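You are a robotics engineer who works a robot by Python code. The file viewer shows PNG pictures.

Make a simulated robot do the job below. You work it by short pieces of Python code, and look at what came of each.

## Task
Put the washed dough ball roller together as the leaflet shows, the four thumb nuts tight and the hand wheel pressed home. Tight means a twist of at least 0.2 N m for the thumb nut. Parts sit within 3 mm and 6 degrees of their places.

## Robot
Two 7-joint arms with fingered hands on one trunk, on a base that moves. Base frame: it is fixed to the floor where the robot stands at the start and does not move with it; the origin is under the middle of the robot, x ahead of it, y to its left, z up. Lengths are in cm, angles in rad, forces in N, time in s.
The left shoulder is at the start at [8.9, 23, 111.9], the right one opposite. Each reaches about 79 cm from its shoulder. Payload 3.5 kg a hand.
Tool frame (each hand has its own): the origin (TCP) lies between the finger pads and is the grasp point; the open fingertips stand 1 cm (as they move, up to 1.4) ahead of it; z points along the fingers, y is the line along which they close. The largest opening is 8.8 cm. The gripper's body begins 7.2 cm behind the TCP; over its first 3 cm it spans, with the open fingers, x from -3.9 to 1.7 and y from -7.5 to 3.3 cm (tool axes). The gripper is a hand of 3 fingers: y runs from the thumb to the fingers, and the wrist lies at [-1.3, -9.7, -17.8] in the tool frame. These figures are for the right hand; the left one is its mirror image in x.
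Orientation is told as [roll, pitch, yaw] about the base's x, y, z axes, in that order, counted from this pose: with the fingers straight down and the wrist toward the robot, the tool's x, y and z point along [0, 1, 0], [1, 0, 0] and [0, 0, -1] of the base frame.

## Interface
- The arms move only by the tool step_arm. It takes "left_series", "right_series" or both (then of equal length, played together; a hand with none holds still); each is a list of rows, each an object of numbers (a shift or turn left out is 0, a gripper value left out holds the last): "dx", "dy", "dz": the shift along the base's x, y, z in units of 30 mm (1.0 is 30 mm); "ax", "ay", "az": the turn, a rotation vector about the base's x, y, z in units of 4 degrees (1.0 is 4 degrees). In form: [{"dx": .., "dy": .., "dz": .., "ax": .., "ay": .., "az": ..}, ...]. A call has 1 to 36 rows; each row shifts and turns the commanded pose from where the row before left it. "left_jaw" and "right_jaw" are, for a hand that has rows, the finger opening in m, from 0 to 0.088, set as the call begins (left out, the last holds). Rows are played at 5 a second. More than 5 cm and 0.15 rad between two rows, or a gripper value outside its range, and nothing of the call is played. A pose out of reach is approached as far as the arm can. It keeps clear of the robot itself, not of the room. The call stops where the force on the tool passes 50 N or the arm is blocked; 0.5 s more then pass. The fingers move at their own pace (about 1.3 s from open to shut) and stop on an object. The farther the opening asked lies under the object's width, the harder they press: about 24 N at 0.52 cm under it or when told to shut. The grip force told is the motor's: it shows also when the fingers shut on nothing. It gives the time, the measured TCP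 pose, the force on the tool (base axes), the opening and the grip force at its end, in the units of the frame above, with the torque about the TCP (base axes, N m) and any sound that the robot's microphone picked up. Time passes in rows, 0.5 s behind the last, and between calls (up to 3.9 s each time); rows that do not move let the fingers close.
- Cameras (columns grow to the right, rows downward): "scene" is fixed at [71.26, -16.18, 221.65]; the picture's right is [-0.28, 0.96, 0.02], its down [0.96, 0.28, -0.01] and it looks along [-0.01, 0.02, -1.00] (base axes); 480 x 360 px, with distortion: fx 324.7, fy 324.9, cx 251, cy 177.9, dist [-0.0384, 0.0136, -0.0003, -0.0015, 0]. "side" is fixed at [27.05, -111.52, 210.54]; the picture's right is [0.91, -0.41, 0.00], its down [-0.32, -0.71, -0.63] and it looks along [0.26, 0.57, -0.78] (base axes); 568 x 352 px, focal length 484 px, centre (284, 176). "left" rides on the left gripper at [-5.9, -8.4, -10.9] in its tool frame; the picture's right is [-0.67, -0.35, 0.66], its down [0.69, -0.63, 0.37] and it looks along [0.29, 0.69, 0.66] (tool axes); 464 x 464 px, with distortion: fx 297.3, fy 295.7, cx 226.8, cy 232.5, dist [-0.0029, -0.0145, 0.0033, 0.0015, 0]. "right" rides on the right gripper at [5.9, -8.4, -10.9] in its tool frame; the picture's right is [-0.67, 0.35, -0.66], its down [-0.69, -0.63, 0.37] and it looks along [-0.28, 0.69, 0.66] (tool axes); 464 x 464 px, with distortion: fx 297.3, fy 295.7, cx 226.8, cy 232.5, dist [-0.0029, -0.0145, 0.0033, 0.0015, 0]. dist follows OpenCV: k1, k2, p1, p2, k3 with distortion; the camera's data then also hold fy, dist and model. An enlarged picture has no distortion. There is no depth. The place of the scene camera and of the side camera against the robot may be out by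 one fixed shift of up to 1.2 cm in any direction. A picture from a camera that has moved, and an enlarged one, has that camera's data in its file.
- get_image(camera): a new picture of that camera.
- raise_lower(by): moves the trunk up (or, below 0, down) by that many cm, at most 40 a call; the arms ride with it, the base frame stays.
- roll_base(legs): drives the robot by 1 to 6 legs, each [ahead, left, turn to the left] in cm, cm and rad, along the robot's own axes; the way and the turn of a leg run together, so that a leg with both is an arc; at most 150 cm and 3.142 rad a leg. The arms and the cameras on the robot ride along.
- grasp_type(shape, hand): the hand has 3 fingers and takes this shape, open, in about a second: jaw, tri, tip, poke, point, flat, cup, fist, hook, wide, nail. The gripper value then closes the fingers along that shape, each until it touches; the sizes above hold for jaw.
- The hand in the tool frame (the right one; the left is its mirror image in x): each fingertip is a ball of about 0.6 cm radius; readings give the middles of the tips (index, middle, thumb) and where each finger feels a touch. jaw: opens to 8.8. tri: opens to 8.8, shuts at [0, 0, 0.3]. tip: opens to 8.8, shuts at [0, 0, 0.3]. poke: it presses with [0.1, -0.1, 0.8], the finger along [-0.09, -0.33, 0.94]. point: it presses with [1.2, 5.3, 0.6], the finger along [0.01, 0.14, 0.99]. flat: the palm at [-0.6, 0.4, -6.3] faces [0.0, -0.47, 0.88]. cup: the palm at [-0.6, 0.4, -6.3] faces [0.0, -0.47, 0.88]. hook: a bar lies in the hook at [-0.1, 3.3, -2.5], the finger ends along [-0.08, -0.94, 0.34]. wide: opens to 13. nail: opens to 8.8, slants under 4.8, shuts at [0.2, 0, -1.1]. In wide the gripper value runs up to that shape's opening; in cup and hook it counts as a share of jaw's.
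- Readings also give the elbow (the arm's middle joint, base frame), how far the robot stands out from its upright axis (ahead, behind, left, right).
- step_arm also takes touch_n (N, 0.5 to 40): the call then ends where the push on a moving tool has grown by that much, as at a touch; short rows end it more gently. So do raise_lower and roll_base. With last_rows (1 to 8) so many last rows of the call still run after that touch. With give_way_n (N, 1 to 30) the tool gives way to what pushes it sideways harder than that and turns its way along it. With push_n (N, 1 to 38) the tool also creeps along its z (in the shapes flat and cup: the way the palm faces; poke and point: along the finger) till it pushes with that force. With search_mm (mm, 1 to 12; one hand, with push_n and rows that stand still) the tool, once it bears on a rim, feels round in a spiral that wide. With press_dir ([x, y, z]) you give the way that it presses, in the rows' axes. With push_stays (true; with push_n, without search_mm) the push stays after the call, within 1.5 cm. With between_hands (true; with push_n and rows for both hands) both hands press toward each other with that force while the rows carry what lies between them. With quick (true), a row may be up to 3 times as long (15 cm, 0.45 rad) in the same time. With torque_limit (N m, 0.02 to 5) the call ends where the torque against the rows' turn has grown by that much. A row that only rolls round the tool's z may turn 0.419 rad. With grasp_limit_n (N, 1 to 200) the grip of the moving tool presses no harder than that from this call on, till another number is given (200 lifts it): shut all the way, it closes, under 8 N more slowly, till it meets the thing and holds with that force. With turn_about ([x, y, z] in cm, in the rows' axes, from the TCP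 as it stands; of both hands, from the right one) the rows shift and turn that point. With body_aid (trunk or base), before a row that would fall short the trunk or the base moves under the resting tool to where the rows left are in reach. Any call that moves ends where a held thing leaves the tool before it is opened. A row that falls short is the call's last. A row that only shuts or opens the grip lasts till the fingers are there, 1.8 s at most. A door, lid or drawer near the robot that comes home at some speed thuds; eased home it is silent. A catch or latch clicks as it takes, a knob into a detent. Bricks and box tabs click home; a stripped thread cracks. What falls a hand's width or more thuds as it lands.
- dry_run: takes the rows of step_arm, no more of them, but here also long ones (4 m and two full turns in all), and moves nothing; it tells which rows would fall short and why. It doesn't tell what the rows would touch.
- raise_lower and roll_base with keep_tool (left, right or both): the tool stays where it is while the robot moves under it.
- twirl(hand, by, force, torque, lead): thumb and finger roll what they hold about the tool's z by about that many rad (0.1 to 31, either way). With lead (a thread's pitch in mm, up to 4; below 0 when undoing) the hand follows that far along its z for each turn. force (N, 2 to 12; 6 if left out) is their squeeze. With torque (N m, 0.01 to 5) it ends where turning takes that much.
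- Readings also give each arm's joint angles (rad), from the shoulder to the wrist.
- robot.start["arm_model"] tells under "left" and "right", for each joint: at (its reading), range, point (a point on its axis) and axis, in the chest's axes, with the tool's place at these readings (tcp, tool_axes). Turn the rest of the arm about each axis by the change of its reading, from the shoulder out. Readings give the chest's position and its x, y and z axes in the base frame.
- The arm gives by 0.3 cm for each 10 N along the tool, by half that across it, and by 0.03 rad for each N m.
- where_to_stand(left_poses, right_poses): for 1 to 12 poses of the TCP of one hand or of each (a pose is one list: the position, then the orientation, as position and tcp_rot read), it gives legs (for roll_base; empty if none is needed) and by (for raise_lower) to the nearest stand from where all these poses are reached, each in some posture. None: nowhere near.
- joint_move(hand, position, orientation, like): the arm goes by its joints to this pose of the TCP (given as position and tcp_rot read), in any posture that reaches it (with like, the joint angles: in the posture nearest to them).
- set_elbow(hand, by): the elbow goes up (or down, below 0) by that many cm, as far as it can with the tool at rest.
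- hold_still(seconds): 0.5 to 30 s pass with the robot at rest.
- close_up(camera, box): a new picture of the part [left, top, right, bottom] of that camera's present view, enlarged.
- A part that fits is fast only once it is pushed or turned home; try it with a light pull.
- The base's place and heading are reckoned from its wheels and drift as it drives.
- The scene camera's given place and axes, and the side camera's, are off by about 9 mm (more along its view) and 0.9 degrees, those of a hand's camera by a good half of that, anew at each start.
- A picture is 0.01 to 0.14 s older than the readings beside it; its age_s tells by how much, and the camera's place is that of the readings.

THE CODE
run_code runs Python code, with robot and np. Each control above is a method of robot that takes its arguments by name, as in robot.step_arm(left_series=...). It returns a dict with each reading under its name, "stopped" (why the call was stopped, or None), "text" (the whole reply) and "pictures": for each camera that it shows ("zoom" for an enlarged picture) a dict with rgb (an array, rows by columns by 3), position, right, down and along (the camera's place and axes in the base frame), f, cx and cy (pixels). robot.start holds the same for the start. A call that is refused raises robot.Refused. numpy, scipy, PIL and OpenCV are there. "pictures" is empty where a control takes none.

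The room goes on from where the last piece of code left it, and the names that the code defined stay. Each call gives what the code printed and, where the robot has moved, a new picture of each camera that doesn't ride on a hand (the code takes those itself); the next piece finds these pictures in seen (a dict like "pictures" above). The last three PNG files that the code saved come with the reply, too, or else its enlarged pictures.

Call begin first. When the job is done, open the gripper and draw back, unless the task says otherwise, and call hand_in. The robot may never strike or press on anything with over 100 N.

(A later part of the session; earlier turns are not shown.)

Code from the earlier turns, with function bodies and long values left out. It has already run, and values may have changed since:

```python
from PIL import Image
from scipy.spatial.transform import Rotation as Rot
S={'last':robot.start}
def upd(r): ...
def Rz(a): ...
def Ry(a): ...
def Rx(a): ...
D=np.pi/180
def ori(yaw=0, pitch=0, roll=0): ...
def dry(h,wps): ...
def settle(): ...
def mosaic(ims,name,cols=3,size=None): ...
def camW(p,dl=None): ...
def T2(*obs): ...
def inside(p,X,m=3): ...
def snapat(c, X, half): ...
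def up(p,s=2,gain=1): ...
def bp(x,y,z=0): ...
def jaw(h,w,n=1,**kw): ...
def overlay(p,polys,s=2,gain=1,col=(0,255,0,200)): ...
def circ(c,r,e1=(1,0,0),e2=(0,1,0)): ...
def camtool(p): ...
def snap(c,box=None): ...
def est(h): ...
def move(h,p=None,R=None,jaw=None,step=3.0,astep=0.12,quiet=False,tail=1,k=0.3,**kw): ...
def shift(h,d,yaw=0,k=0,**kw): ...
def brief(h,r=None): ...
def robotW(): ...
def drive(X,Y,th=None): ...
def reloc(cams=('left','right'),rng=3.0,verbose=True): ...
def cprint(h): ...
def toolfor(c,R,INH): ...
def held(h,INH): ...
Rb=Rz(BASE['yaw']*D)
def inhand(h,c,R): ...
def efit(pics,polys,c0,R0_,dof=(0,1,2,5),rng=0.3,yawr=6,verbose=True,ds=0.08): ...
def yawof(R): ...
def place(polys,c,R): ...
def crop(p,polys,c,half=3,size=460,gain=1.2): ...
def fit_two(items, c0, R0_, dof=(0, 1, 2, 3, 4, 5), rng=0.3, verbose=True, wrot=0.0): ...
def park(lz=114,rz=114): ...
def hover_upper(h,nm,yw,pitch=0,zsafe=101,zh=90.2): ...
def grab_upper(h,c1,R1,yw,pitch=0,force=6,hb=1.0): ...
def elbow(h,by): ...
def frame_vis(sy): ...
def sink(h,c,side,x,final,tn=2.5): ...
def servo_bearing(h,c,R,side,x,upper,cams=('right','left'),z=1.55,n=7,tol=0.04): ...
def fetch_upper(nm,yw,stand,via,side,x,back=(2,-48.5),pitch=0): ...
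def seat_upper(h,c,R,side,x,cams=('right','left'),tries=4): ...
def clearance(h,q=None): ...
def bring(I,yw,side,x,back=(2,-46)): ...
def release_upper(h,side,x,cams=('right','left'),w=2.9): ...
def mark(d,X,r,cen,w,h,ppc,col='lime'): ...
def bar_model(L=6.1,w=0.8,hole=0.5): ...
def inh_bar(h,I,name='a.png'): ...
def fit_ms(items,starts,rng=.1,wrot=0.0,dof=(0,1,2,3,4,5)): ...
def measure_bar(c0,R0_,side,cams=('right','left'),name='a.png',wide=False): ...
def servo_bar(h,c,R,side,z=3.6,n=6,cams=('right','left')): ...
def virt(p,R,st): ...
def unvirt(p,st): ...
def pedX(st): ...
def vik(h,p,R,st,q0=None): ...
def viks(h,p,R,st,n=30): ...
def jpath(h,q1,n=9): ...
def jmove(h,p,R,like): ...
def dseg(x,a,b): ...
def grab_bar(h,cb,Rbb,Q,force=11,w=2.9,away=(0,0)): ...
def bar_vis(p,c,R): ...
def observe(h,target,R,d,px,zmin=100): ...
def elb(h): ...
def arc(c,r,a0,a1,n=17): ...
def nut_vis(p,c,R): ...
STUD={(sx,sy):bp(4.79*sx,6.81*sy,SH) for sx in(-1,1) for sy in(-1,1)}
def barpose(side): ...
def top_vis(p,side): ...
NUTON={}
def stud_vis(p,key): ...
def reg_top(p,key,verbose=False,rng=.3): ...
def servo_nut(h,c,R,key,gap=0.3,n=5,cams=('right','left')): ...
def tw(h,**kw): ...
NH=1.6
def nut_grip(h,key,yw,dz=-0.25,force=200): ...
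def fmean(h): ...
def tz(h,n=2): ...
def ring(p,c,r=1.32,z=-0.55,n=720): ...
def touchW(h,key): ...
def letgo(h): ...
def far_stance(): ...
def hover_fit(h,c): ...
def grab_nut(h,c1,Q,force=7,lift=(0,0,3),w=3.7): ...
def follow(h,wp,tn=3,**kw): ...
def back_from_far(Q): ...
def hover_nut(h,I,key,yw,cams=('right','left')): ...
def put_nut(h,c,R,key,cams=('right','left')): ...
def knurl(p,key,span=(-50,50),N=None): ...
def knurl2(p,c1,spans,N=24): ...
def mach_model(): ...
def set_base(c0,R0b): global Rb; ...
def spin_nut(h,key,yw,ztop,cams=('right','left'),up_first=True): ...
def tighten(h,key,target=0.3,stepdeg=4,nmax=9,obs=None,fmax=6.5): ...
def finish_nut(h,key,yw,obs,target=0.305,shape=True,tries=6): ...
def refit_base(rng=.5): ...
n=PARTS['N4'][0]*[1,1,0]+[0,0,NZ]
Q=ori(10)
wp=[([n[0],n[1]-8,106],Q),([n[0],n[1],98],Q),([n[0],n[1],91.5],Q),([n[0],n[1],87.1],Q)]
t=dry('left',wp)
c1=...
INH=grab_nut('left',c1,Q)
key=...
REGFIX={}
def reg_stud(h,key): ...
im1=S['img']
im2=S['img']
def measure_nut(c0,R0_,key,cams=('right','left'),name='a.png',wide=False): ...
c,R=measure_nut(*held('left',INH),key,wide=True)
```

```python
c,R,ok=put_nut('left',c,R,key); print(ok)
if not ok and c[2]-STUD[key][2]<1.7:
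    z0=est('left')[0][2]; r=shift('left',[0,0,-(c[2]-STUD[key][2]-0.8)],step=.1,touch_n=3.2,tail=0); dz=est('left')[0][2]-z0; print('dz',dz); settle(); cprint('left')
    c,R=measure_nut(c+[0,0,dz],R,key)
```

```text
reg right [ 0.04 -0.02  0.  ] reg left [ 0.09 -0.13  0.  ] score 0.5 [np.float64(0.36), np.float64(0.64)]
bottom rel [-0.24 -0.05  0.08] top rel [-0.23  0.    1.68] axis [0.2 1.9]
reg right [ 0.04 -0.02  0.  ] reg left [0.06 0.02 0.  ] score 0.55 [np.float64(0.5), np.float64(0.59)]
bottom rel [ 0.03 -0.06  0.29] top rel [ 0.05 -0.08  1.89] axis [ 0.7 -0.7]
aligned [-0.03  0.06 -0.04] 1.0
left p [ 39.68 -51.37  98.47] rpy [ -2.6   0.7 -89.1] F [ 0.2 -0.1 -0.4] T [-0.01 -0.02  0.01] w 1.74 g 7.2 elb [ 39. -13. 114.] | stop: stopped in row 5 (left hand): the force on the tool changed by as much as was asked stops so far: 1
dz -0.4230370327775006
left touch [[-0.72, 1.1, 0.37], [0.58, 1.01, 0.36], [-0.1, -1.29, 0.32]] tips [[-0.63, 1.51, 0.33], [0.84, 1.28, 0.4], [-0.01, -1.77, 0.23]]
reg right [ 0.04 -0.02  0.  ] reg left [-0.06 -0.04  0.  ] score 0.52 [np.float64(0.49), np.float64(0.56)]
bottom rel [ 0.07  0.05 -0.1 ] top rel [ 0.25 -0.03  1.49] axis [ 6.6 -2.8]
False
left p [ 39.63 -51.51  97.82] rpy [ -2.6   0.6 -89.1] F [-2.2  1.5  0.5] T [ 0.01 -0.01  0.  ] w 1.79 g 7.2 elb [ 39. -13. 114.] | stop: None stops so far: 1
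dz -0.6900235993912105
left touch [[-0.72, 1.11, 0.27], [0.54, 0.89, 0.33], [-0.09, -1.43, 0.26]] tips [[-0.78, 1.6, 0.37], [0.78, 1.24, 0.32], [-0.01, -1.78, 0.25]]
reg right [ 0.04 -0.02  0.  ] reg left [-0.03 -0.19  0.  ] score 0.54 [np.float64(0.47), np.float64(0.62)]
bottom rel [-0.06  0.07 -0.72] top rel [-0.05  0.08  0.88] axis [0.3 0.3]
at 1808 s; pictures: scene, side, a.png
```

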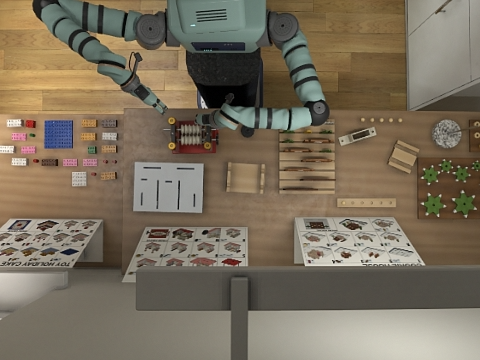

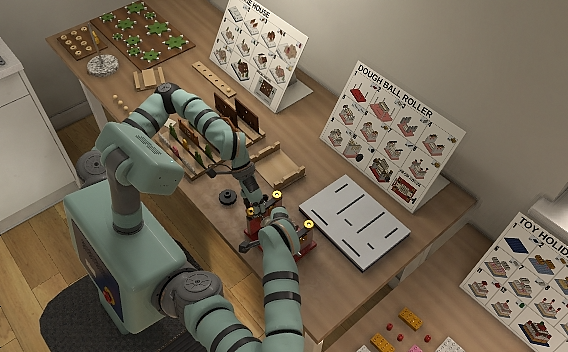

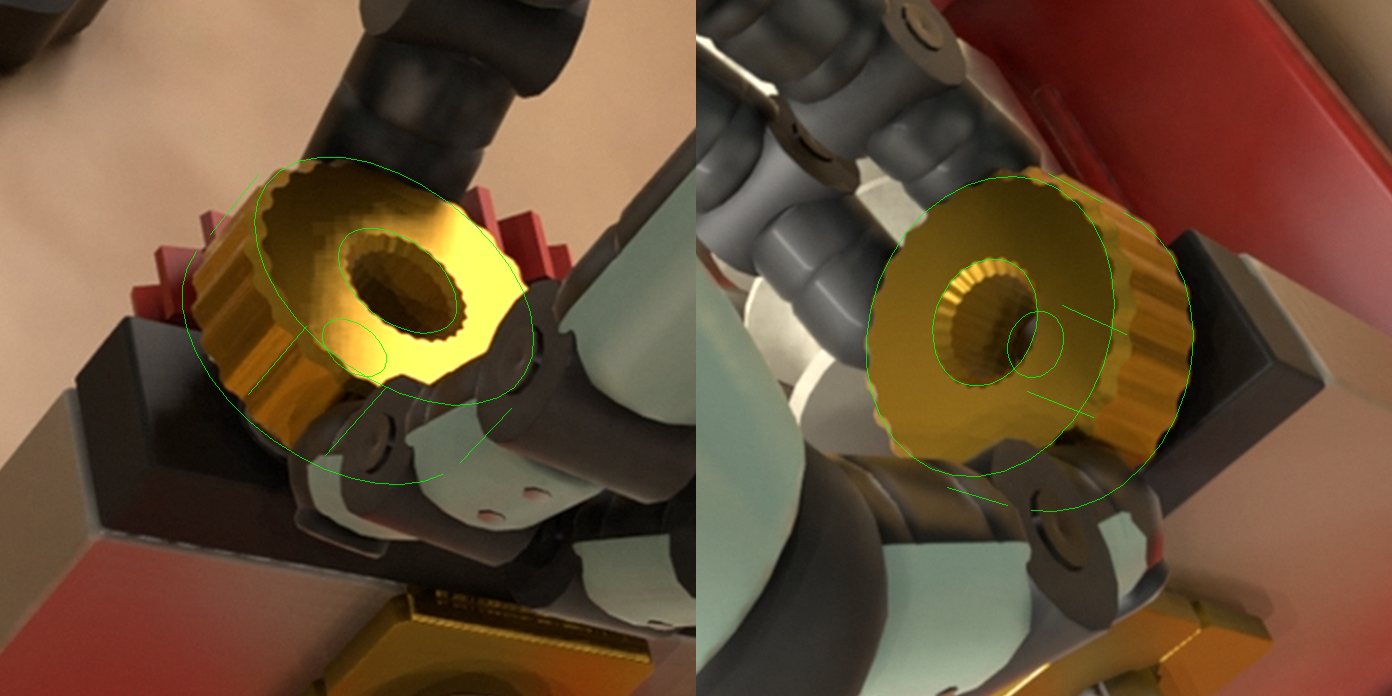

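```python
c,R=spin_nut('left',key,-89,STUD[key][2]+0.87)
```

```text
fit shift [-0.   -0.01  0.  ] rot [0. 0. 0.] score 0.65
left p [ 39.39 -51.16  97.78] rpy [  0.2   0.3 -89.1] F [-0.6 -0.2 -0.6] T [ 0.01 -0.01  0.01] w 3.63 g 0.0 elb [ 39. -13. 114.] | stop: None stops so far: 1
stops so far: 1 | fingers rolled: 14.957 | strokes: 24
left p [ 39.37 -51.14  97.42] rpy [  0.2   0.3 -89.1] F [ 0.4 -1.   0.2] T [-0.03  0.02  0.05] w 2.88 g 0.1 elb [ 39. -13. 114.] | stop: None stops so far: 1 fingers rolled: 14.957 strokes: 24
stops so far: 1 | fingers rolled: 7.138 | strokes: 12 | stopped: the twist at the wrist rose to the torque asked for
left p [ 39.59 -51.18  97.62] rpy [  0.1  -0.1 -88.2] F [ 0.6 -0.1  0.5] T [ 0.01 -0.02  0.03] w 4.45 g 0.1 elb [ 39. -13. 114.] | stop: the twist at the wrist rose to the torque asked for stops so far: 1 fingers rolled: 7.138 strokes: 12 stopped: the twist at the wrist rose to the torque asked for
left touch None tips [[-0.01, 2.84, 0.35], [0.78, -0.27, -3.95], [-0.06, -2.9, 0.19]]
total 22.095
reg right [ 0.04 -0.02  0.  ] reg left [-0.03 -0.11  0.  ] score 0.68 [np.float64(0.85), np.float64(0.51)]
bottom rel [ 0.02  0.07 -1.26] top rel [0.03 0.06 0.34] axis [ 0.3 -0.4]
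at 1903 s; pictures: scene, side, a.png
```

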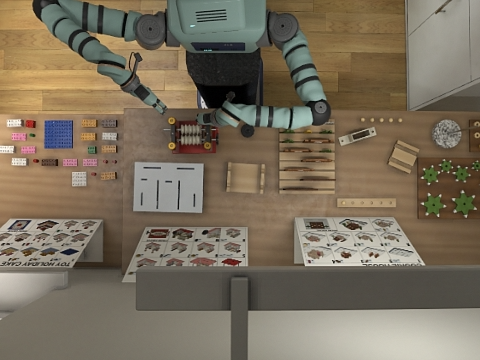

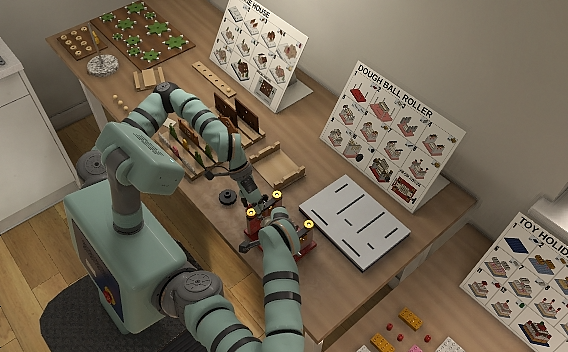

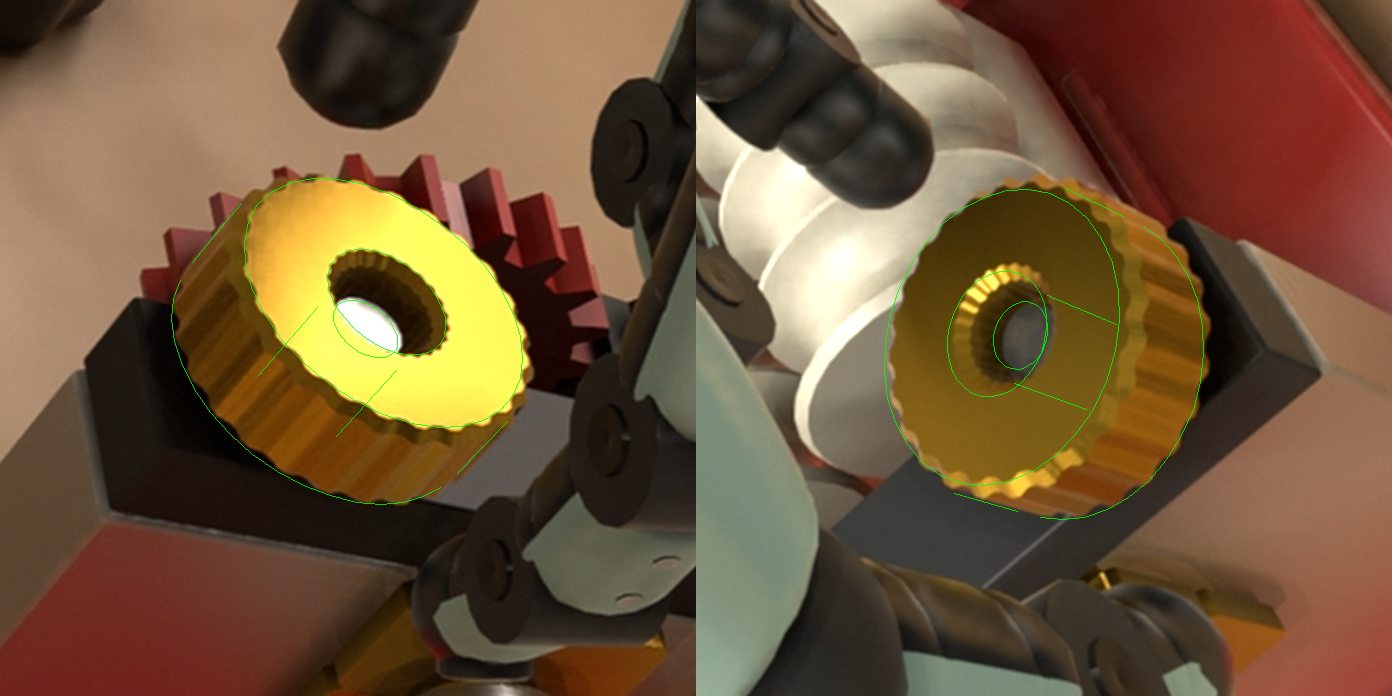

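```python
print(finish_nut('left',key,-70,'right',tries=7)); REGFIX.clear()
```

```text
fit shift [-0.08 -0.06  0.  ] rot [0. 0. 0.] score 0.59
left p [ 39.38 -51.32  97.33] rpy [  0.1   0.1 -69.9] F [-0.6  0.8  0.3] T [-0.    0.03  0.02] w 1.86 g 16.6 elb [ 39. -13. 117.] | stop: None stops so far: 1
left touch [[-0.62, 1.15, 0.29], [0.54, 1.05, 0.29], [-0.02, -1.37, 0.2]] tips [[-0.71, 1.48, 0.27], [0.82, 1.31, 0.29], [0.06, -1.64, 0.15]]
 -74:0.05(1N) -78:0.06(1N) -82:0.16(2N) -86:0.17(1N) -90:0.18(3N) -94:0.22(1N) -98:0.24(3N) -101:0.24(1N) -105:0.18(2N)
touch r 1.34 z rel -0.19; touch r 1.28 z rel -0.24; touch r 1.23 z rel -0.11; 
fit shift [-0.07 -0.03  0.  ] rot [0. 0. 0.] score 0.58
left p [ 39.08 -51.27  97.09] rpy [  0.2  -0.3 -69.9] F [-1.1  0.8 -0.1] T [-0.04 -0.02  0.07] w 1.73 g 23.8 elb [ 39. -13. 118.] | stop: None stops so far: 1
left touch [[-0.72, 1.03, 0.3], [0.69, 1.19, 0.3], [0.03, -1.24, 0.27]] tips [[-0.71, 1.35, 0.33], [0.84, 1.49, 0.31], [-0.08, -1.57, 0.23]]
 -74:0.05(2N) -78:0.14(4N) -82:0.24(3N) -86:0.26(4N) -89:0.29(5N) -93:0.27(5N) -97:0.06(10N)
touch r 1.37 z rel -0.32; touch r 1.24 z rel -0.21; touch r 1.17 z rel -0.01; 
fit shift [-0.02 -0.08  0.  ] rot [0. 0. 0.] score 0.58
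left p [ 39.34 -51.29  97.06] rpy [  0.1   0.3 -70.1] F [ 1.  -1.4 -0.1] T [-0.02  0.01 -0.04] w 1.8 g 16.5 elb [ 39. -13. 118.] | stop: None stops so far: 1
left touch [[-0.6, 1.27, 0.26], [0.58, 0.99, 0.27], [0.0, -1.27, 0.19]] tips [[-0.73, 1.47, 0.29], [0.73, 1.28, 0.26], [-0.04, -1.67, 0.26]]
 -74:0.02(1N) -78:0.09(3N) -82:0.13(2N) -86:0.28(2N) -90:0.12(13N)
touch r 1.42 z rel -0.32; touch r 1.29 z rel 0.16; 
fit shift [-0.05 -0.01  0.  ] rot [0. 0. 0.] score 0.59
left p [ 39.45 -51.11  97.03] rpy [  0.2   0.3 -70.1] F [ 3.7  0.8 -0. ] T [-0.02 -0.01  0.04] w 1.48 g 24.1 elb [ 38. -13. 119.] | stop: None stops so far: 1
left touch [[-0.71, 1.43, 0.39], [0.51, 1.12, 0.2], [-0.16, -1.09, 0.28]] tips [[-0.67, 1.56, 0.33], [0.79, 1.37, 0.13], [0.02, -1.52, 0.14]]
 -74:0.12(6N) -78:0.13(5N) -82:0.21(6N) -86:0.23(7N)
touch r 1.61 z rel -0.39; touch r 1.28 z rel -0.26; touch r 1.02 z rel -0.14; 
fit shift [ 0.05 -0.04  0.  ] rot [0. 0. 0.] score 0.59
left p [ 39.41 -51.19  97.02] rpy [  0.2  -0.1 -70.1] F [1.2 0.1 0.1] T [ 0.01 -0.   -0.04] w 1.86 g 16.3 elb [ 38. -13. 119.] | stop: None stops so far: 1
left touch [[-0.59, 1.09, 0.3], [0.56, 1.09, 0.31], [0.04, -1.42, 0.22]] tips [[-0.85, 1.45, 0.27], [0.7, 1.43, 0.24], [0.06, -1.72, 0.15]]
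 -74:0.00(2N) -78:0.04(3N) -82:0.13(3N) -86:0.21(6N) -90:0.22(6N) -94:0.26(5N) -98:0.26(5N) -102:0.28(4N) -106:0.22(4N)
touch r 1.38 z rel -0.24; touch r 1.3 z rel -0.25; touch r 1.16 z rel -0.23; 
fit shift [ 0.05 -0.02  0.  ] rot [0. 0. 0.] score 0.59
left p [ 39.35 -51.21  97.02] rpy [  0.3  -0.2 -70.2] F [-0.3 -0.5 -0.2] T [0.   0.01 0.02] w 1.74 g 16.5 elb [ 38. -13. 119.] | stop: None stops so far: 1
left touch [[-0.63, 1.22, 0.23], [0.5, 1.1, 0.29], [0.03, -1.25, 0.34]] tips [[-0.83, 1.46, 0.31], [0.79, 1.31, 0.28], [0.0, -1.74, 0.2]]
 -74:0.08(2N) -78:0.18(3N) -82:0.26(2N) -86:0.29(2N) -90:0.31(2N)
touch r 1.38 z rel -0.33; touch r 1.23 z rel -0.25; touch r 1.24 z rel -0.16; 
left p [ 39.33 -51.19 105.7 ] rpy [ -0.1   0.1 -90.2] F [ 0.6 -0.4  0.6] T [-0.01  0.01 -0.03] w 3.7 g 0.0 elb [ 37. -13. 122.] | stop: None stops so far: 1
True
at 2031 s; pictures: scene, side, a.png
```

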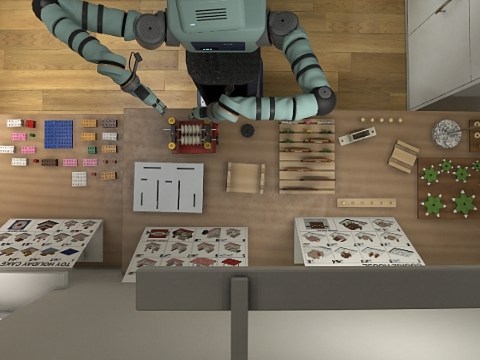

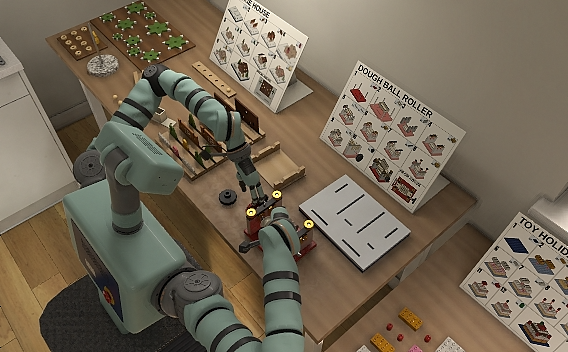

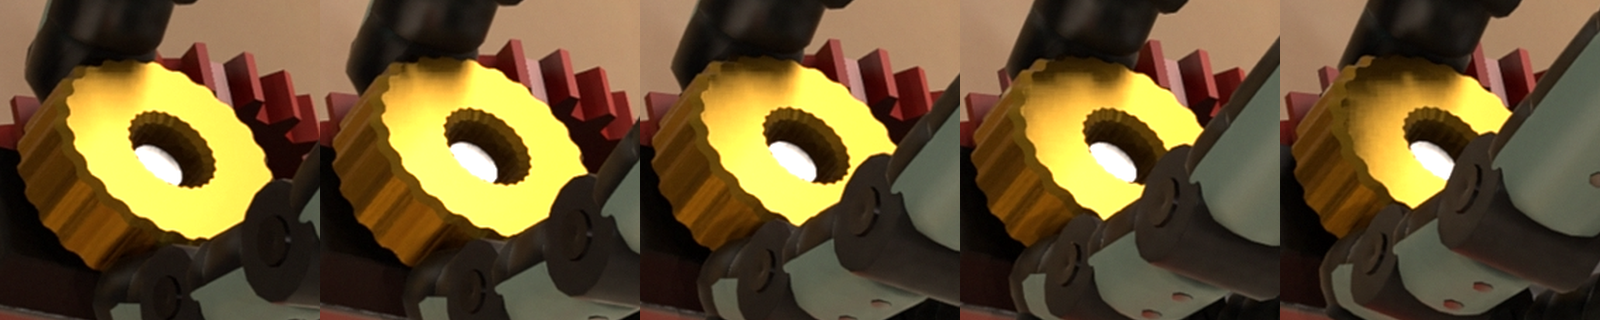

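```python
old=Image.open('a.png').copy(); tiles=[old.crop((320*i,0,320*i+320,320)) for i in range(5)]
upd(robot.hold_still(seconds=10))
p=snapat('right',STUD[key],2.5); new=crop(p,[],STUD[key],1.9,320,1.5)
mosaic([t.crop((0,50,200,290)).resize((320,384),Image.LANCZOS) for t in tiles+[new]],'b.png',6)
```

```text
at 2041 s; pictures: scene, side, b.png
```

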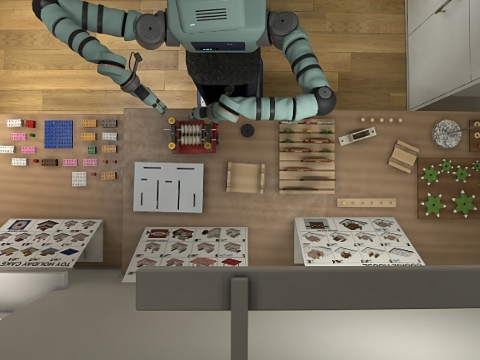

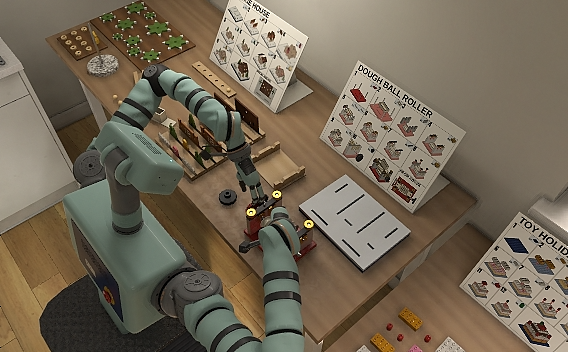

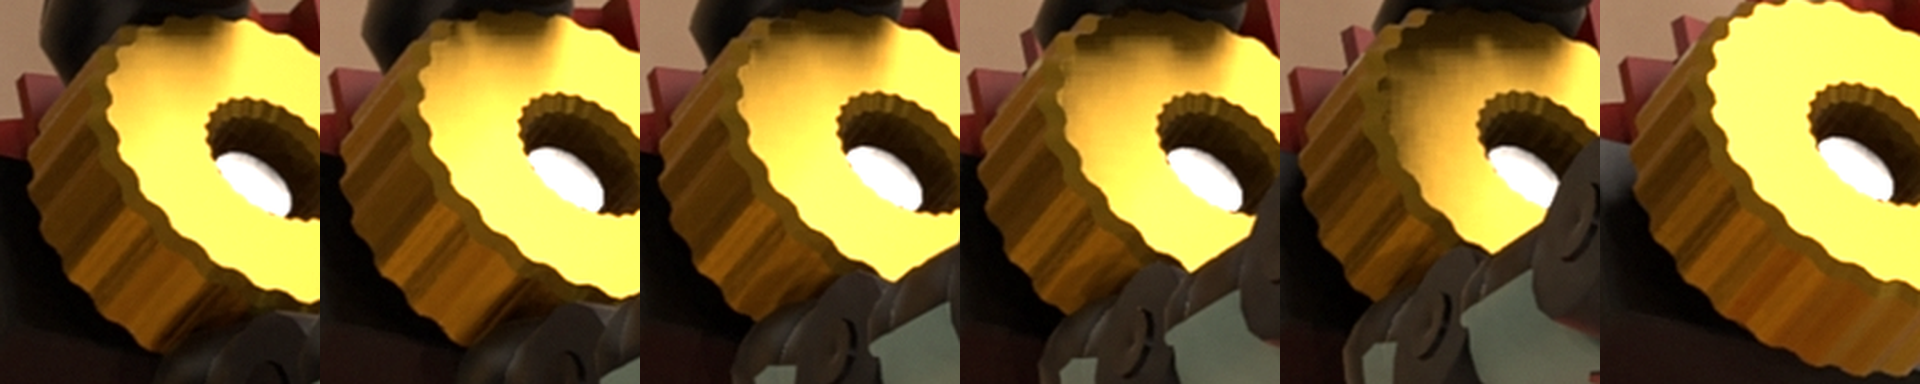

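```python
park(); refit_base()
hc=np.array([43.3,10,87.5]); ps=snapat('scene',hc,8); pd=snapat('side',hc,7)
mosaic([up(ps,2,1.1),up(pd,1.8,1.1)],'a.png')
```

```text
efit [ 44.23 -57.96  87.31] yaw 0.8 shift [0.02 0.   0.  ] rot [ 0.   0.  -0.2] score 0.57
at 2048 s; pictures: scene, side
```

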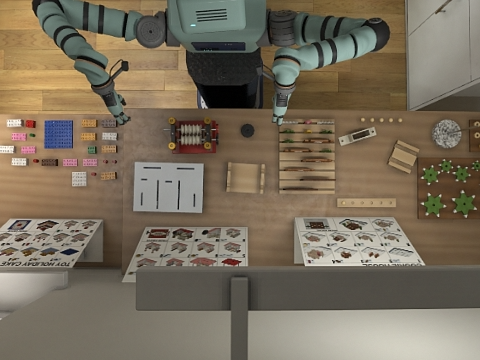

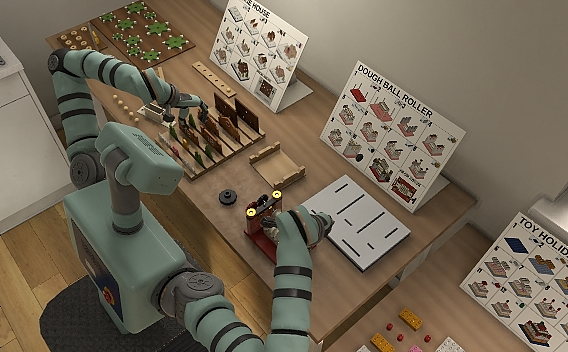

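```python
pd=S['hop'][1]
mosaic([up(ps,2,1.1),up(pd,2,1.1)],'a.png',1)
```

```text
at 2048 s; pictures: a.png
```

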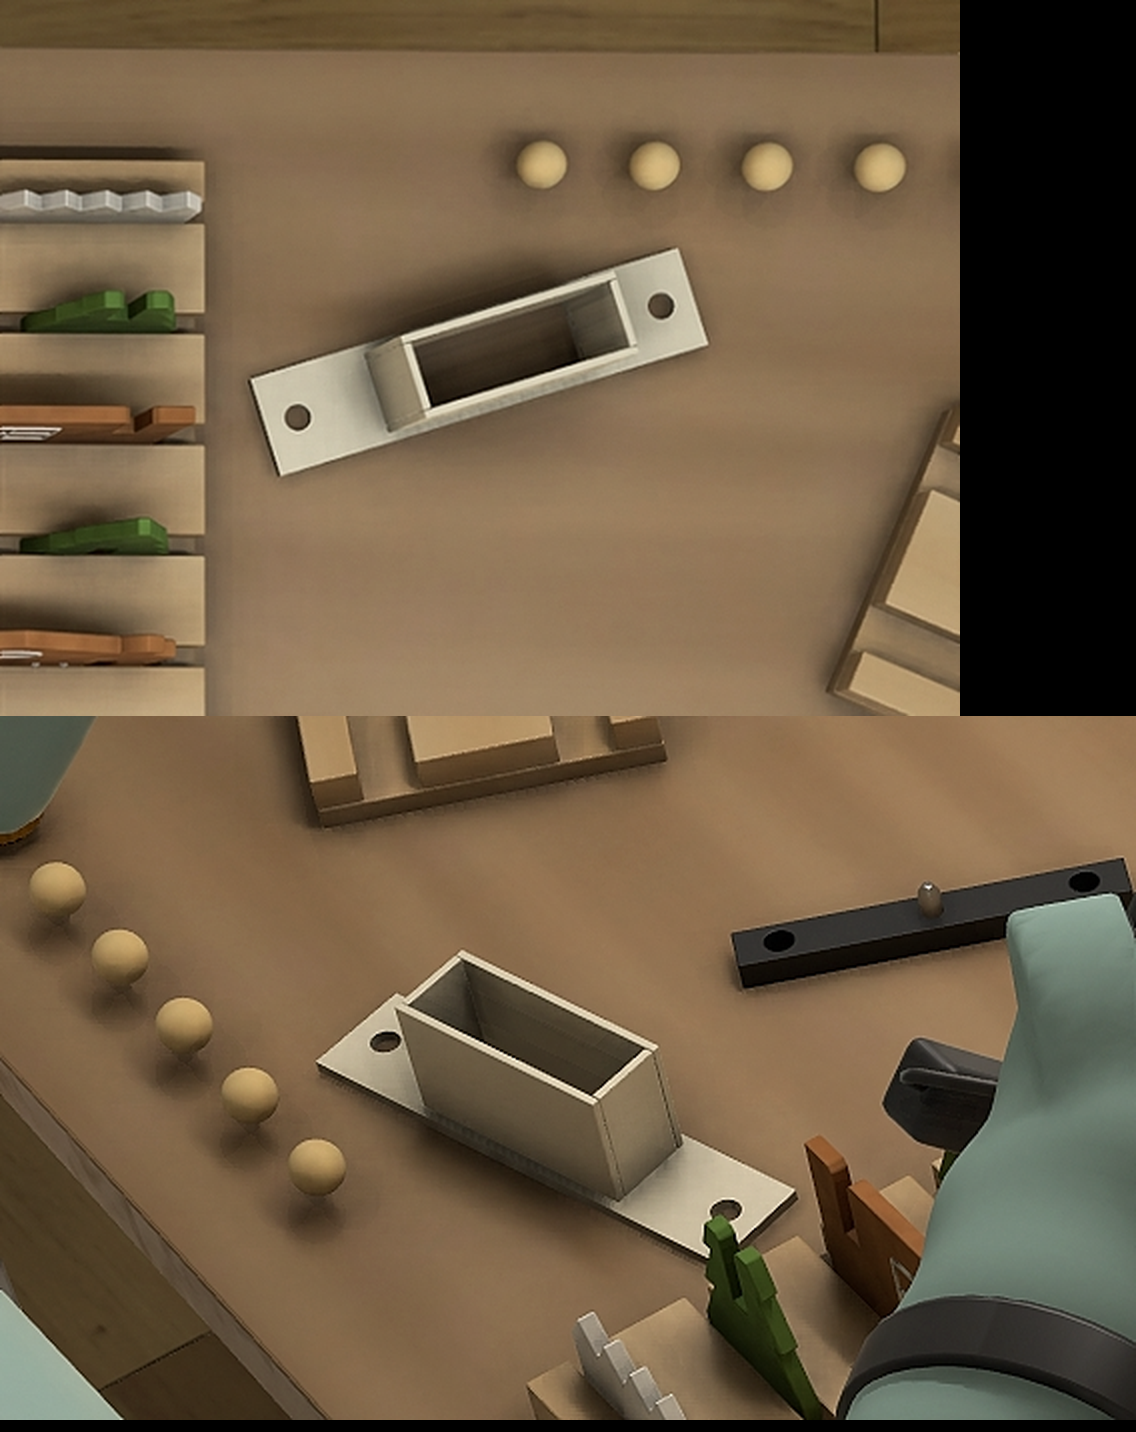

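```python
pts={'holeL':((661,306),(385,1042)),'holeR':((298,417),(726,1210)),'fl_Lnear':((678,249),(317,1062)),'fl_Lfar':((709,345),(398,994)),'fl_Rfar':((280,475),(797,1194)),
'bx_Lnear':((613,272),(396,1005)),'bx_Lfar':((637,348),(461,951)),'bx_Rnear':((402,338),(594,1103)),'bx_Rfar':((424,417),(657,1050))}
XX={}
for k,(a,b) in pts.items():
    XX[k],e=T2((ps,*a,2),(pd,b[0],b[1]-716,2)); print(k,XX[k],round(e[0],2))
hc=(XX['holeL']+XX['holeR'])/2; ey=XX['holeL']-XX['holeR']; print(np.linalg.norm(ey)); yh=np.degrees(np.arctan2(ey[1],ey[0]))-90; Rh=Rz(yh*D); print(hc,yh)
for k in XX: print(k,np.round(Rh.T@(XX[k]-hc),2))
```

```text
holeL [41.117 16.968 86.235] 0.02
holeR [45.198  3.978 86.294] 0.03
fl_Lnear [39.081 17.586 86.202] 0.03
fl_Lfar [42.512 18.678 86.181] 0.05
fl_Rfar [47.255  3.38  86.099] 0.05
bx_Lnear [40.659 13.658 90.438] 0.0
bx_Lfar [43.313 14.438 90.488] 0.04
bx_Rnear [43.004  6.369 90.335] 0.03
bx_Rfar [45.682  7.19  90.216] 0.0
13.616882887784836
[43.157 10.473 86.264] 17.440903894246787
holeL [ 0.    6.81 -0.03]
holeR [ 0.   -6.81  0.03]
fl_Lnear [-1.76  8.01 -0.06]
fl_Lfar [ 1.84  8.02 -0.08]
fl_Rfar [ 1.78 -8.   -0.17]
bx_Lnear [-1.43  3.79  4.17]
bx_Lfar [1.34 3.74 4.22]
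bx_Rnear [-1.38 -3.87  4.07]
bx_Rfar [ 1.42 -3.89  3.95]
at 2048 s; pictures: none, as the robot has not moved
```

```python
HOP=(np.array([hc[0],hc[1],86.2]),Rh)
def hop_vis(p,c,R):
    v=R.T@(camW(p)[0]-c); sx=np.sign(v[0]); sy=np.sign(v[1]); L,w=8.0,1.8; bl,bw,bh=3.8,1.4,4.15
    M=[circ((0,y,0),0.47) for y in(-6.81,6.81) for _ in range(2)]
    M+=[[(-w,s*4.2,0),(-w,s*L,0),(w,s*L,0),(w,s*4.2,0)] for s in(-1,1)]
    M.append([(sx*w,-4.2,0),(sx*w,4.2,0)])
    M.append([(-bw,-bl,bh),(bw,-bl,bh),(bw,bl,bh),(-bw,bl,bh),(-bw,-bl,bh)])
    if abs(v[0])>3 and abs(v[1])>5: M+=[[(a*bw,b*bl,z) for z in(.2,bh)] for a,b in[(sx,-sy),(-sx,sy)]]
    return M
c,R=fit_two([(ps,hop_vis(ps,*HOP)),(pd,hop_vis(pd,*HOP))],*HOP,dof=(0,1,2,5),rng=.1); HOP=(c,R); print(c,yawof(R))
move('right',[38,-80,114],ori(10),quiet=True)
PEG={}; ims=[]
for s in(-1,1):
    X=bp(0,6.81*s,9.5); a=snapat('scene',X,2); b=snapat('side',X,2)
    ims+=[crop(x,[circ(X,.15),circ(X-[0,0,1],.4)],X,1.2,400,1.5) for x in(a,b)]
mosaic(ims,'b.png',4)
drive(0,-14); reloc()
Q=ori(yawof(R)); wp=[([c[0],c[1],104],Q),([c[0],c[1],95],Q),([c[0],c[1],89],Q)]
t=dry('left',wp); print(t)
if 'every row' in t and follow('left',wp[:2],jaw=4.6):
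    p=snapat('left',c+[0,0,2],9); c1,R1=fit_two([(p,hop_vis(p,c,R))],c,R,dof=(0,1,5),rng=.4); print(c1,yawof(R1),camtool(p)[0],est('left')[0])
    overlay(p,place(hop_vis(p,c1,R1),c1,R1),1.8,1.2).save('a.png')
```

```text
fit shift [-0.06 -0.07  0.14] rot [0.  0.  0.1] score 0.72
[43.101 10.406 86.34 ] 17.49584113730467
robot [  0.449 -14.092   0.003]
reloc [-0.165 -0.213  0.004] [('l', 'B00'), ('l', 'B10'), ('l', 'B11'), ('l', 'B12'), ('l', 'B20'), ('l', 'B21'), ('l', 'B22'), ('l', 'B31'), ('l', 'B32'), ('r', 'A00'), ('r', 'A01'), ('r', 'A02'), ('r', 'A10')] rms 0.15 robot [  0.29  -14.466   0.007]
every row is in reach
left fingertips at the last pose, as now bent (base frame): [[42.2, 21.3, 88.6], [41.4, 22.6, 88.7], [37.5, 19.2, 88.8]]
left p [ 43.12  10.59 104.04] rpy [ 0.1 -0.1 17.6] F [-0.9 -0.6 -0.5] T [-0.05  0.   -0.01] w 4.54 g 0.0 elb [ 19.  34. 125.] | stop: None stops so far: 1
left p [43.19 10.48 95.02] rpy [ 0.1 -0.1 17.6] F [-0.1  0.1 -0.1] T [-0.    0.02 -0.02] w 4.54 g 0.1 elb [ 22.  34. 122.] | stop: None stops so far: 1
fit shift [-0.1  -0.05  0.  ] rot [0.  0.  0.6] score 0.47
[42.997 10.353 86.34 ] 18.13841449339849 [43.167 10.55  95.015] [43.128 10.427 95.006]
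at 2059 s; pictures: scene, side, b.png, a.png
```

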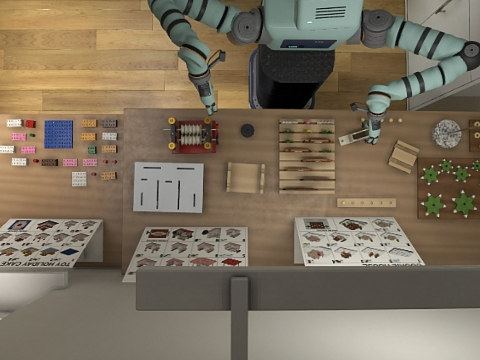

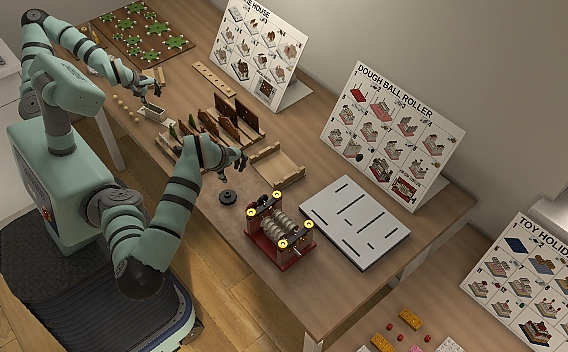

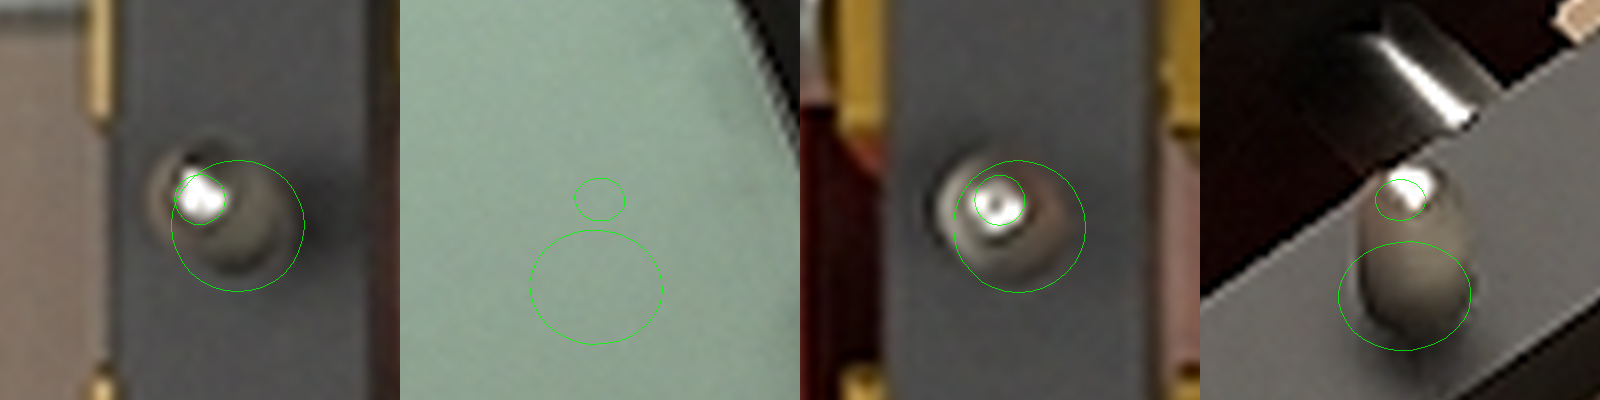

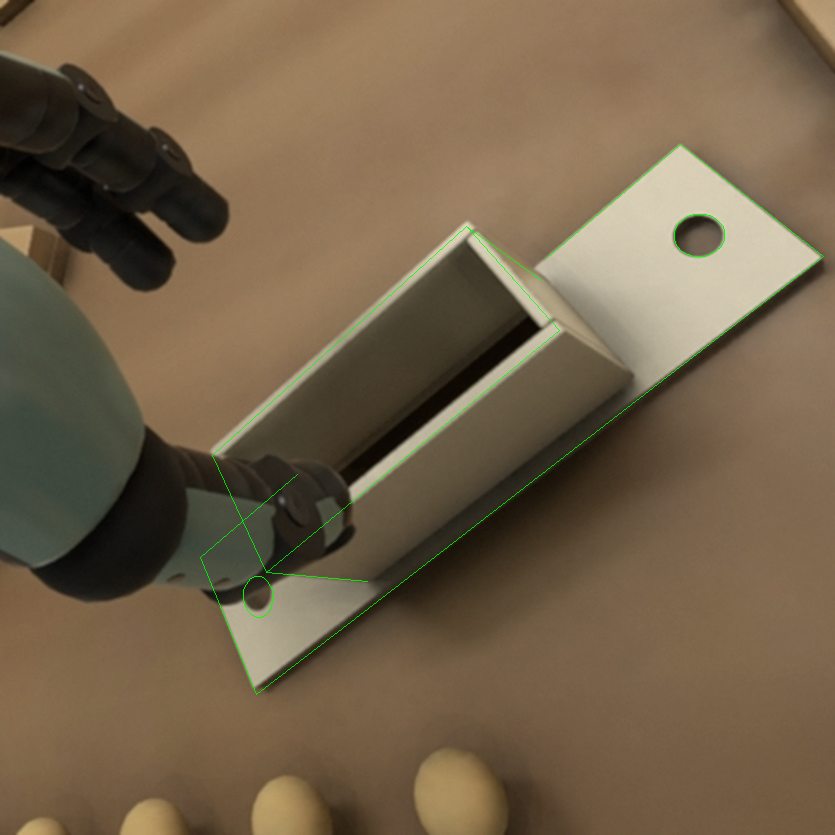

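```python
Q=ori(17.7); t=np.array([43.02,10.33,88.9])
r=move('left',t+[0,0,3],Q,step=1,touch_n=2.5,quiet=True); r=move('left',t,Q,step=.5,touch_n=2.5); cprint('left')
if not r['stopped']:
    jaw('left',0,n=3,grasp_limit_n=9); settle(); cprint('left'); brief('left')
    INH=inhand('left',np.array([t[0],t[1],86.27]),Rz(17.7*D))
    shift('left',[0,0,1],step=.4,quiet=True); shift('left',[0,0,4],step=1); settle(); cprint('left')
    c,R=held('left',INH); ps=snapat('scene',c,9); pd=snapat('side',c,8); p=snapat('left',c,9)
    c,R=fit_two([(x,hop_vis(x,c,R)) for x in(ps,pd,p)],c,R,rng=.3,wrot=.05); INH=inhand('left',c,R); print(INH)
    mosaic([crop(x,place(hop_vis(x,c,R),c,R),c+[0,0,1],9,640,1.1) for x in(ps,pd,p)],'a.png')
```

```text
left p [42.99 10.42 88.96] rpy [-0.2 -0.1 17.7] F [-0.3 -0.4  0.4] T [ 0.01 -0.02 -0.02] w 4.54 g 0.1 elb [ 25.  33. 120.] | stop: None stops so far: 1
left touch None tips [[-0.71, 2.84, 0.41], [0.74, 2.93, 0.32], [0.07, -2.99, 0.29]]
left touch [[-0.81, 1.16, 0.37], [0.69, 1.3, 0.27], [-0.04, -1.82, 0.27]] tips [[-0.84, 1.56, 0.34], [0.7, 1.69, 0.33], [-0.01, -2.28, 0.28]]
left p [42.99 10.41 88.95] rpy [-0.2 -0.1 17.7] F [-0.3  0.1 -0.1] T [-0.02 -0.03  0.02] w 2.28 g 8.9 elb [ 25.  33. 120.] | stop: None stops so far: 1
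left p [43.03 10.32 93.87] rpy [-0.2  0.1 17.7] F [-0.1 -0.6 -0.7] T [-0.03 -0.02  0.  ] w 2.28 g 9.2 elb [ 23.  34. 122.] | stop: None stops so far: 1
left touch [[-0.82, 1.13, 0.38], [0.69, 1.32, 0.31], [-0.02, -1.77, 0.29]] tips [[-0.84, 1.56, 0.34], [0.7, 1.69, 0.33], [-0.01, -2.28, 0.28]]
fit shift [-0.35  0.01  0.07] rot [ 0.7  0.9 -2.4] score 0.51
(array([ 0.091, -0.325,  2.581]), array([[-0.042,  0.999, -0.018],
       [ 0.999,  0.043,  0.01 ],
       [ 0.011, -0.017, -1.   ]]))
at 2067 s; pictures: scene, side, a.png
```

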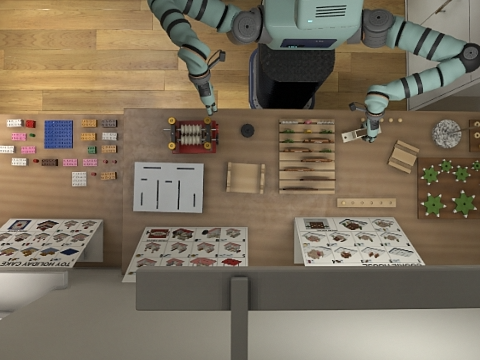

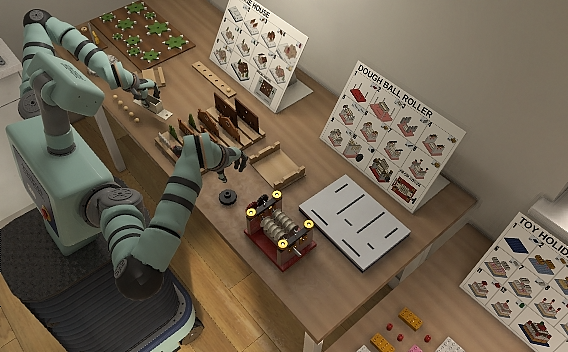

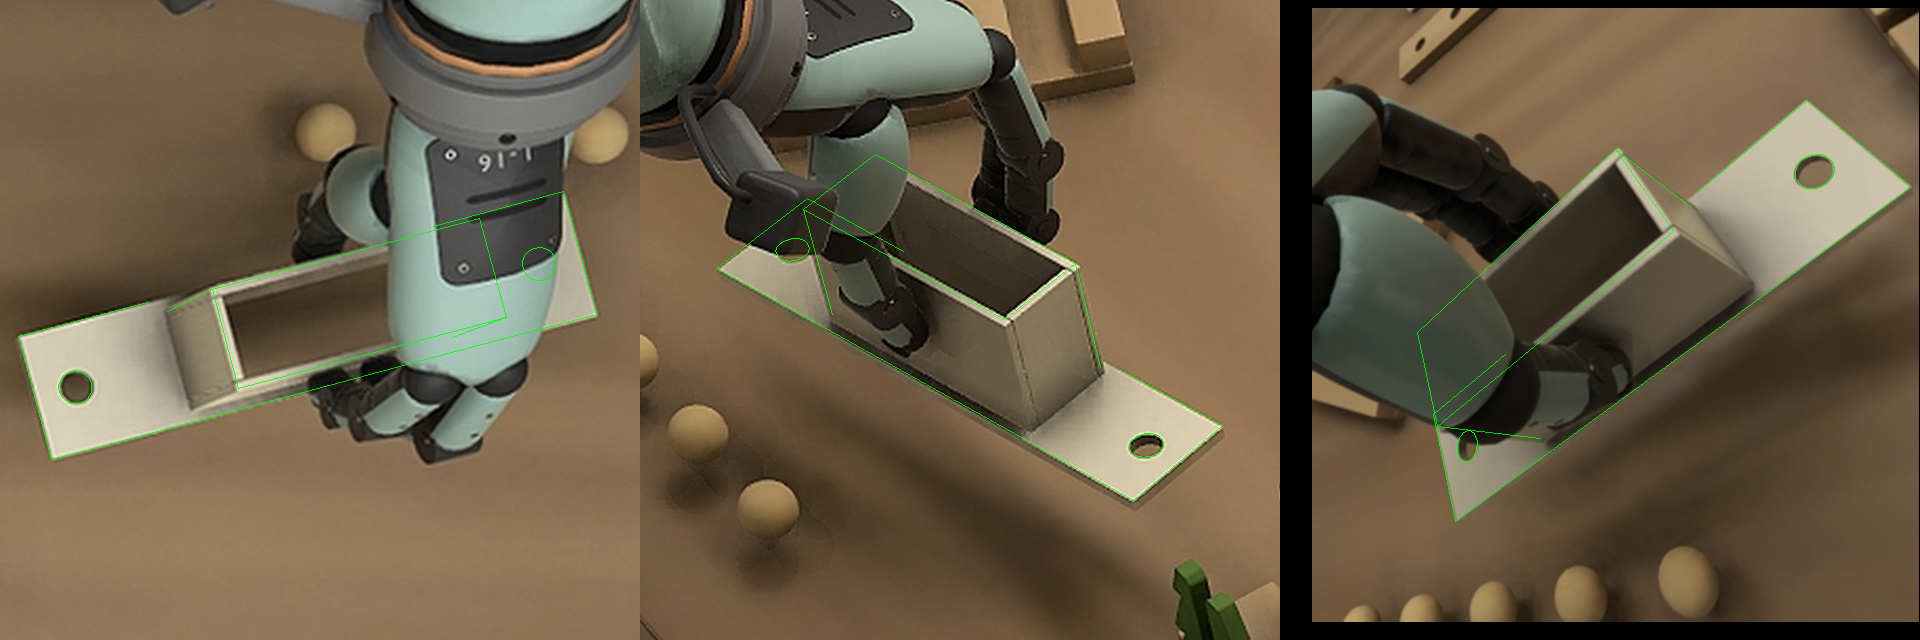

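```python
shift('left',[0,0,12],step=2,quiet=True); X,Y,_=robotW()
move('left',[X+42,Y+10,113],ori(3),step=2,quiet=True); cprint('left')
drive(1.5,-54); reloc(('right',)); X,Y,_=robotW()
move('right',[X+22,Y-42,112],ori(0),quiet=True); brief('right')
tg=bp(0,0,8.5+0.3)
P,Q=toolfor(tg+[0,0,2.0],Rb,INH); t=dry('left',[(P+[0,0,7],Q),(P-[0,0,2],Q)]); print(t)
def measure_hop(c,R,cams=('scene','side','left'),wide=False):
    tg=bp(0,0,8.8); items=[]
    for h in cams:
        p=snapat(h,(c+tg)/2,8.5)
        if h in('left','right'):
            W_=[circ(NUTON[k],r) for k in NUTON for r in(1.27,.53)]; W_=[L for L in W_ if inside(p,np.array(L))]
            c1,_=efit([p],[np.array(L)-tg for L in W_],tg,np.eye(3),dof=(0,1),rng=.3,verbose=False); print('reg',h,np.round(c1-tg,2),end=' '); p['t']=p['t']-(c1-tg)
        items.append((p,hop_vis(p,c,R)))
    g=np.arange(-.3,.31,.15) if wide else [-.1,0,.1]
    c,R=fit_ms(items,[(c+[a,b,z],R@Rz(y*D)) for a in g for b in g for z in g for y in(-1.5,0,1.5)],wrot=.02)
    print('holes rel',[np.round(Rb.T@(c+R@[0,y,0]-bp(0,y,8.8)),2) for y in(-6.81,6.81)],'ang',np.round(Rot.from_matrix(Rb.T@R).as_euler('xyz')/D,1))
    pegs=[circ(bp(0,y,9.5),.15) for y in(-6.81,6.81)]+[circ(NUTON[k],1.27) for k in NUTON]
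    mosaic([crop(p,place(M,c,R)+pegs,(c+tg)/2+[0,0,1],9.5,640,1.1) for p,M in items],'a.png')
    return c,R
if 'every row' in t:
    move('left',P+[0,0,7],Q,step=2,quiet=True); move('left',P,Q,step=1,touch_n=3); settle()
    c,R=measure_hop(*held('left',INH),wide=True)
```

```text
left touch [[-0.77, 1.2, 0.26], [0.7, 1.14, 0.27], [0.01, -1.77, 0.27]] tips [[-0.72, 1.51, 0.36], [0.73, 1.56, 0.36], [0.01, -2.23, 0.26]]
robot [  1.529 -54.723   0.004]
reloc [ 0.042  0.584 -0.001] [('r', 'A21'), ('r', 'A22'), ('r', 'A30'), ('r', 'A31'), ('r', 'A32'), ('r', 'P1'), ('r', 'P2'), ('r', 'P3'), ('r', 'P4')] rms 0.12 robot [  1.557 -54.169   0.004]
right p [ 25.03 -95.5  112.4 ] rpy [-0.2  0.1  0.9] F [-0.6  0.5 -0.9] T [-0.01  0.01  0.03] w 3.8 g 0.0 elb [   1. -106.  107.] | stop: None right hand out of reach, approached as far as the arm can: row 6 (row 6: joint 2, 5 at its end (1 is at the shoulder); short by 1.8 cm and 0.017 rad) stops so far: 1
every row is in reach
left fingertips at the last pose, as now bent (base frame): [[60.6, -46.0, 98.3], [60.2, -44.5, 98.2], [56.7, -46.5, 98.3]]
left p [ 44.64 -58.08 100.63] rpy [-1.  -0.4  2.9] F [ 0.3 -0.1 -0.9] T [-0.02 -0.03 -0.04] w 2.19 g 9.1 elb [ 34. -31. 130.] | stop: None stops so far: 1
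reg left [ 0.   -0.05  0.  ] score 0.49 [np.float64(0.54), np.float64(0.45), np.float64(0.48)]
holes rel [array([ 0.08, -0.17,  1.91]), array([ 0.25, -0.18,  1.63])] ang [-1.2  0.5 -0.7]
at 2084 s; pictures: scene, side, a.png
```

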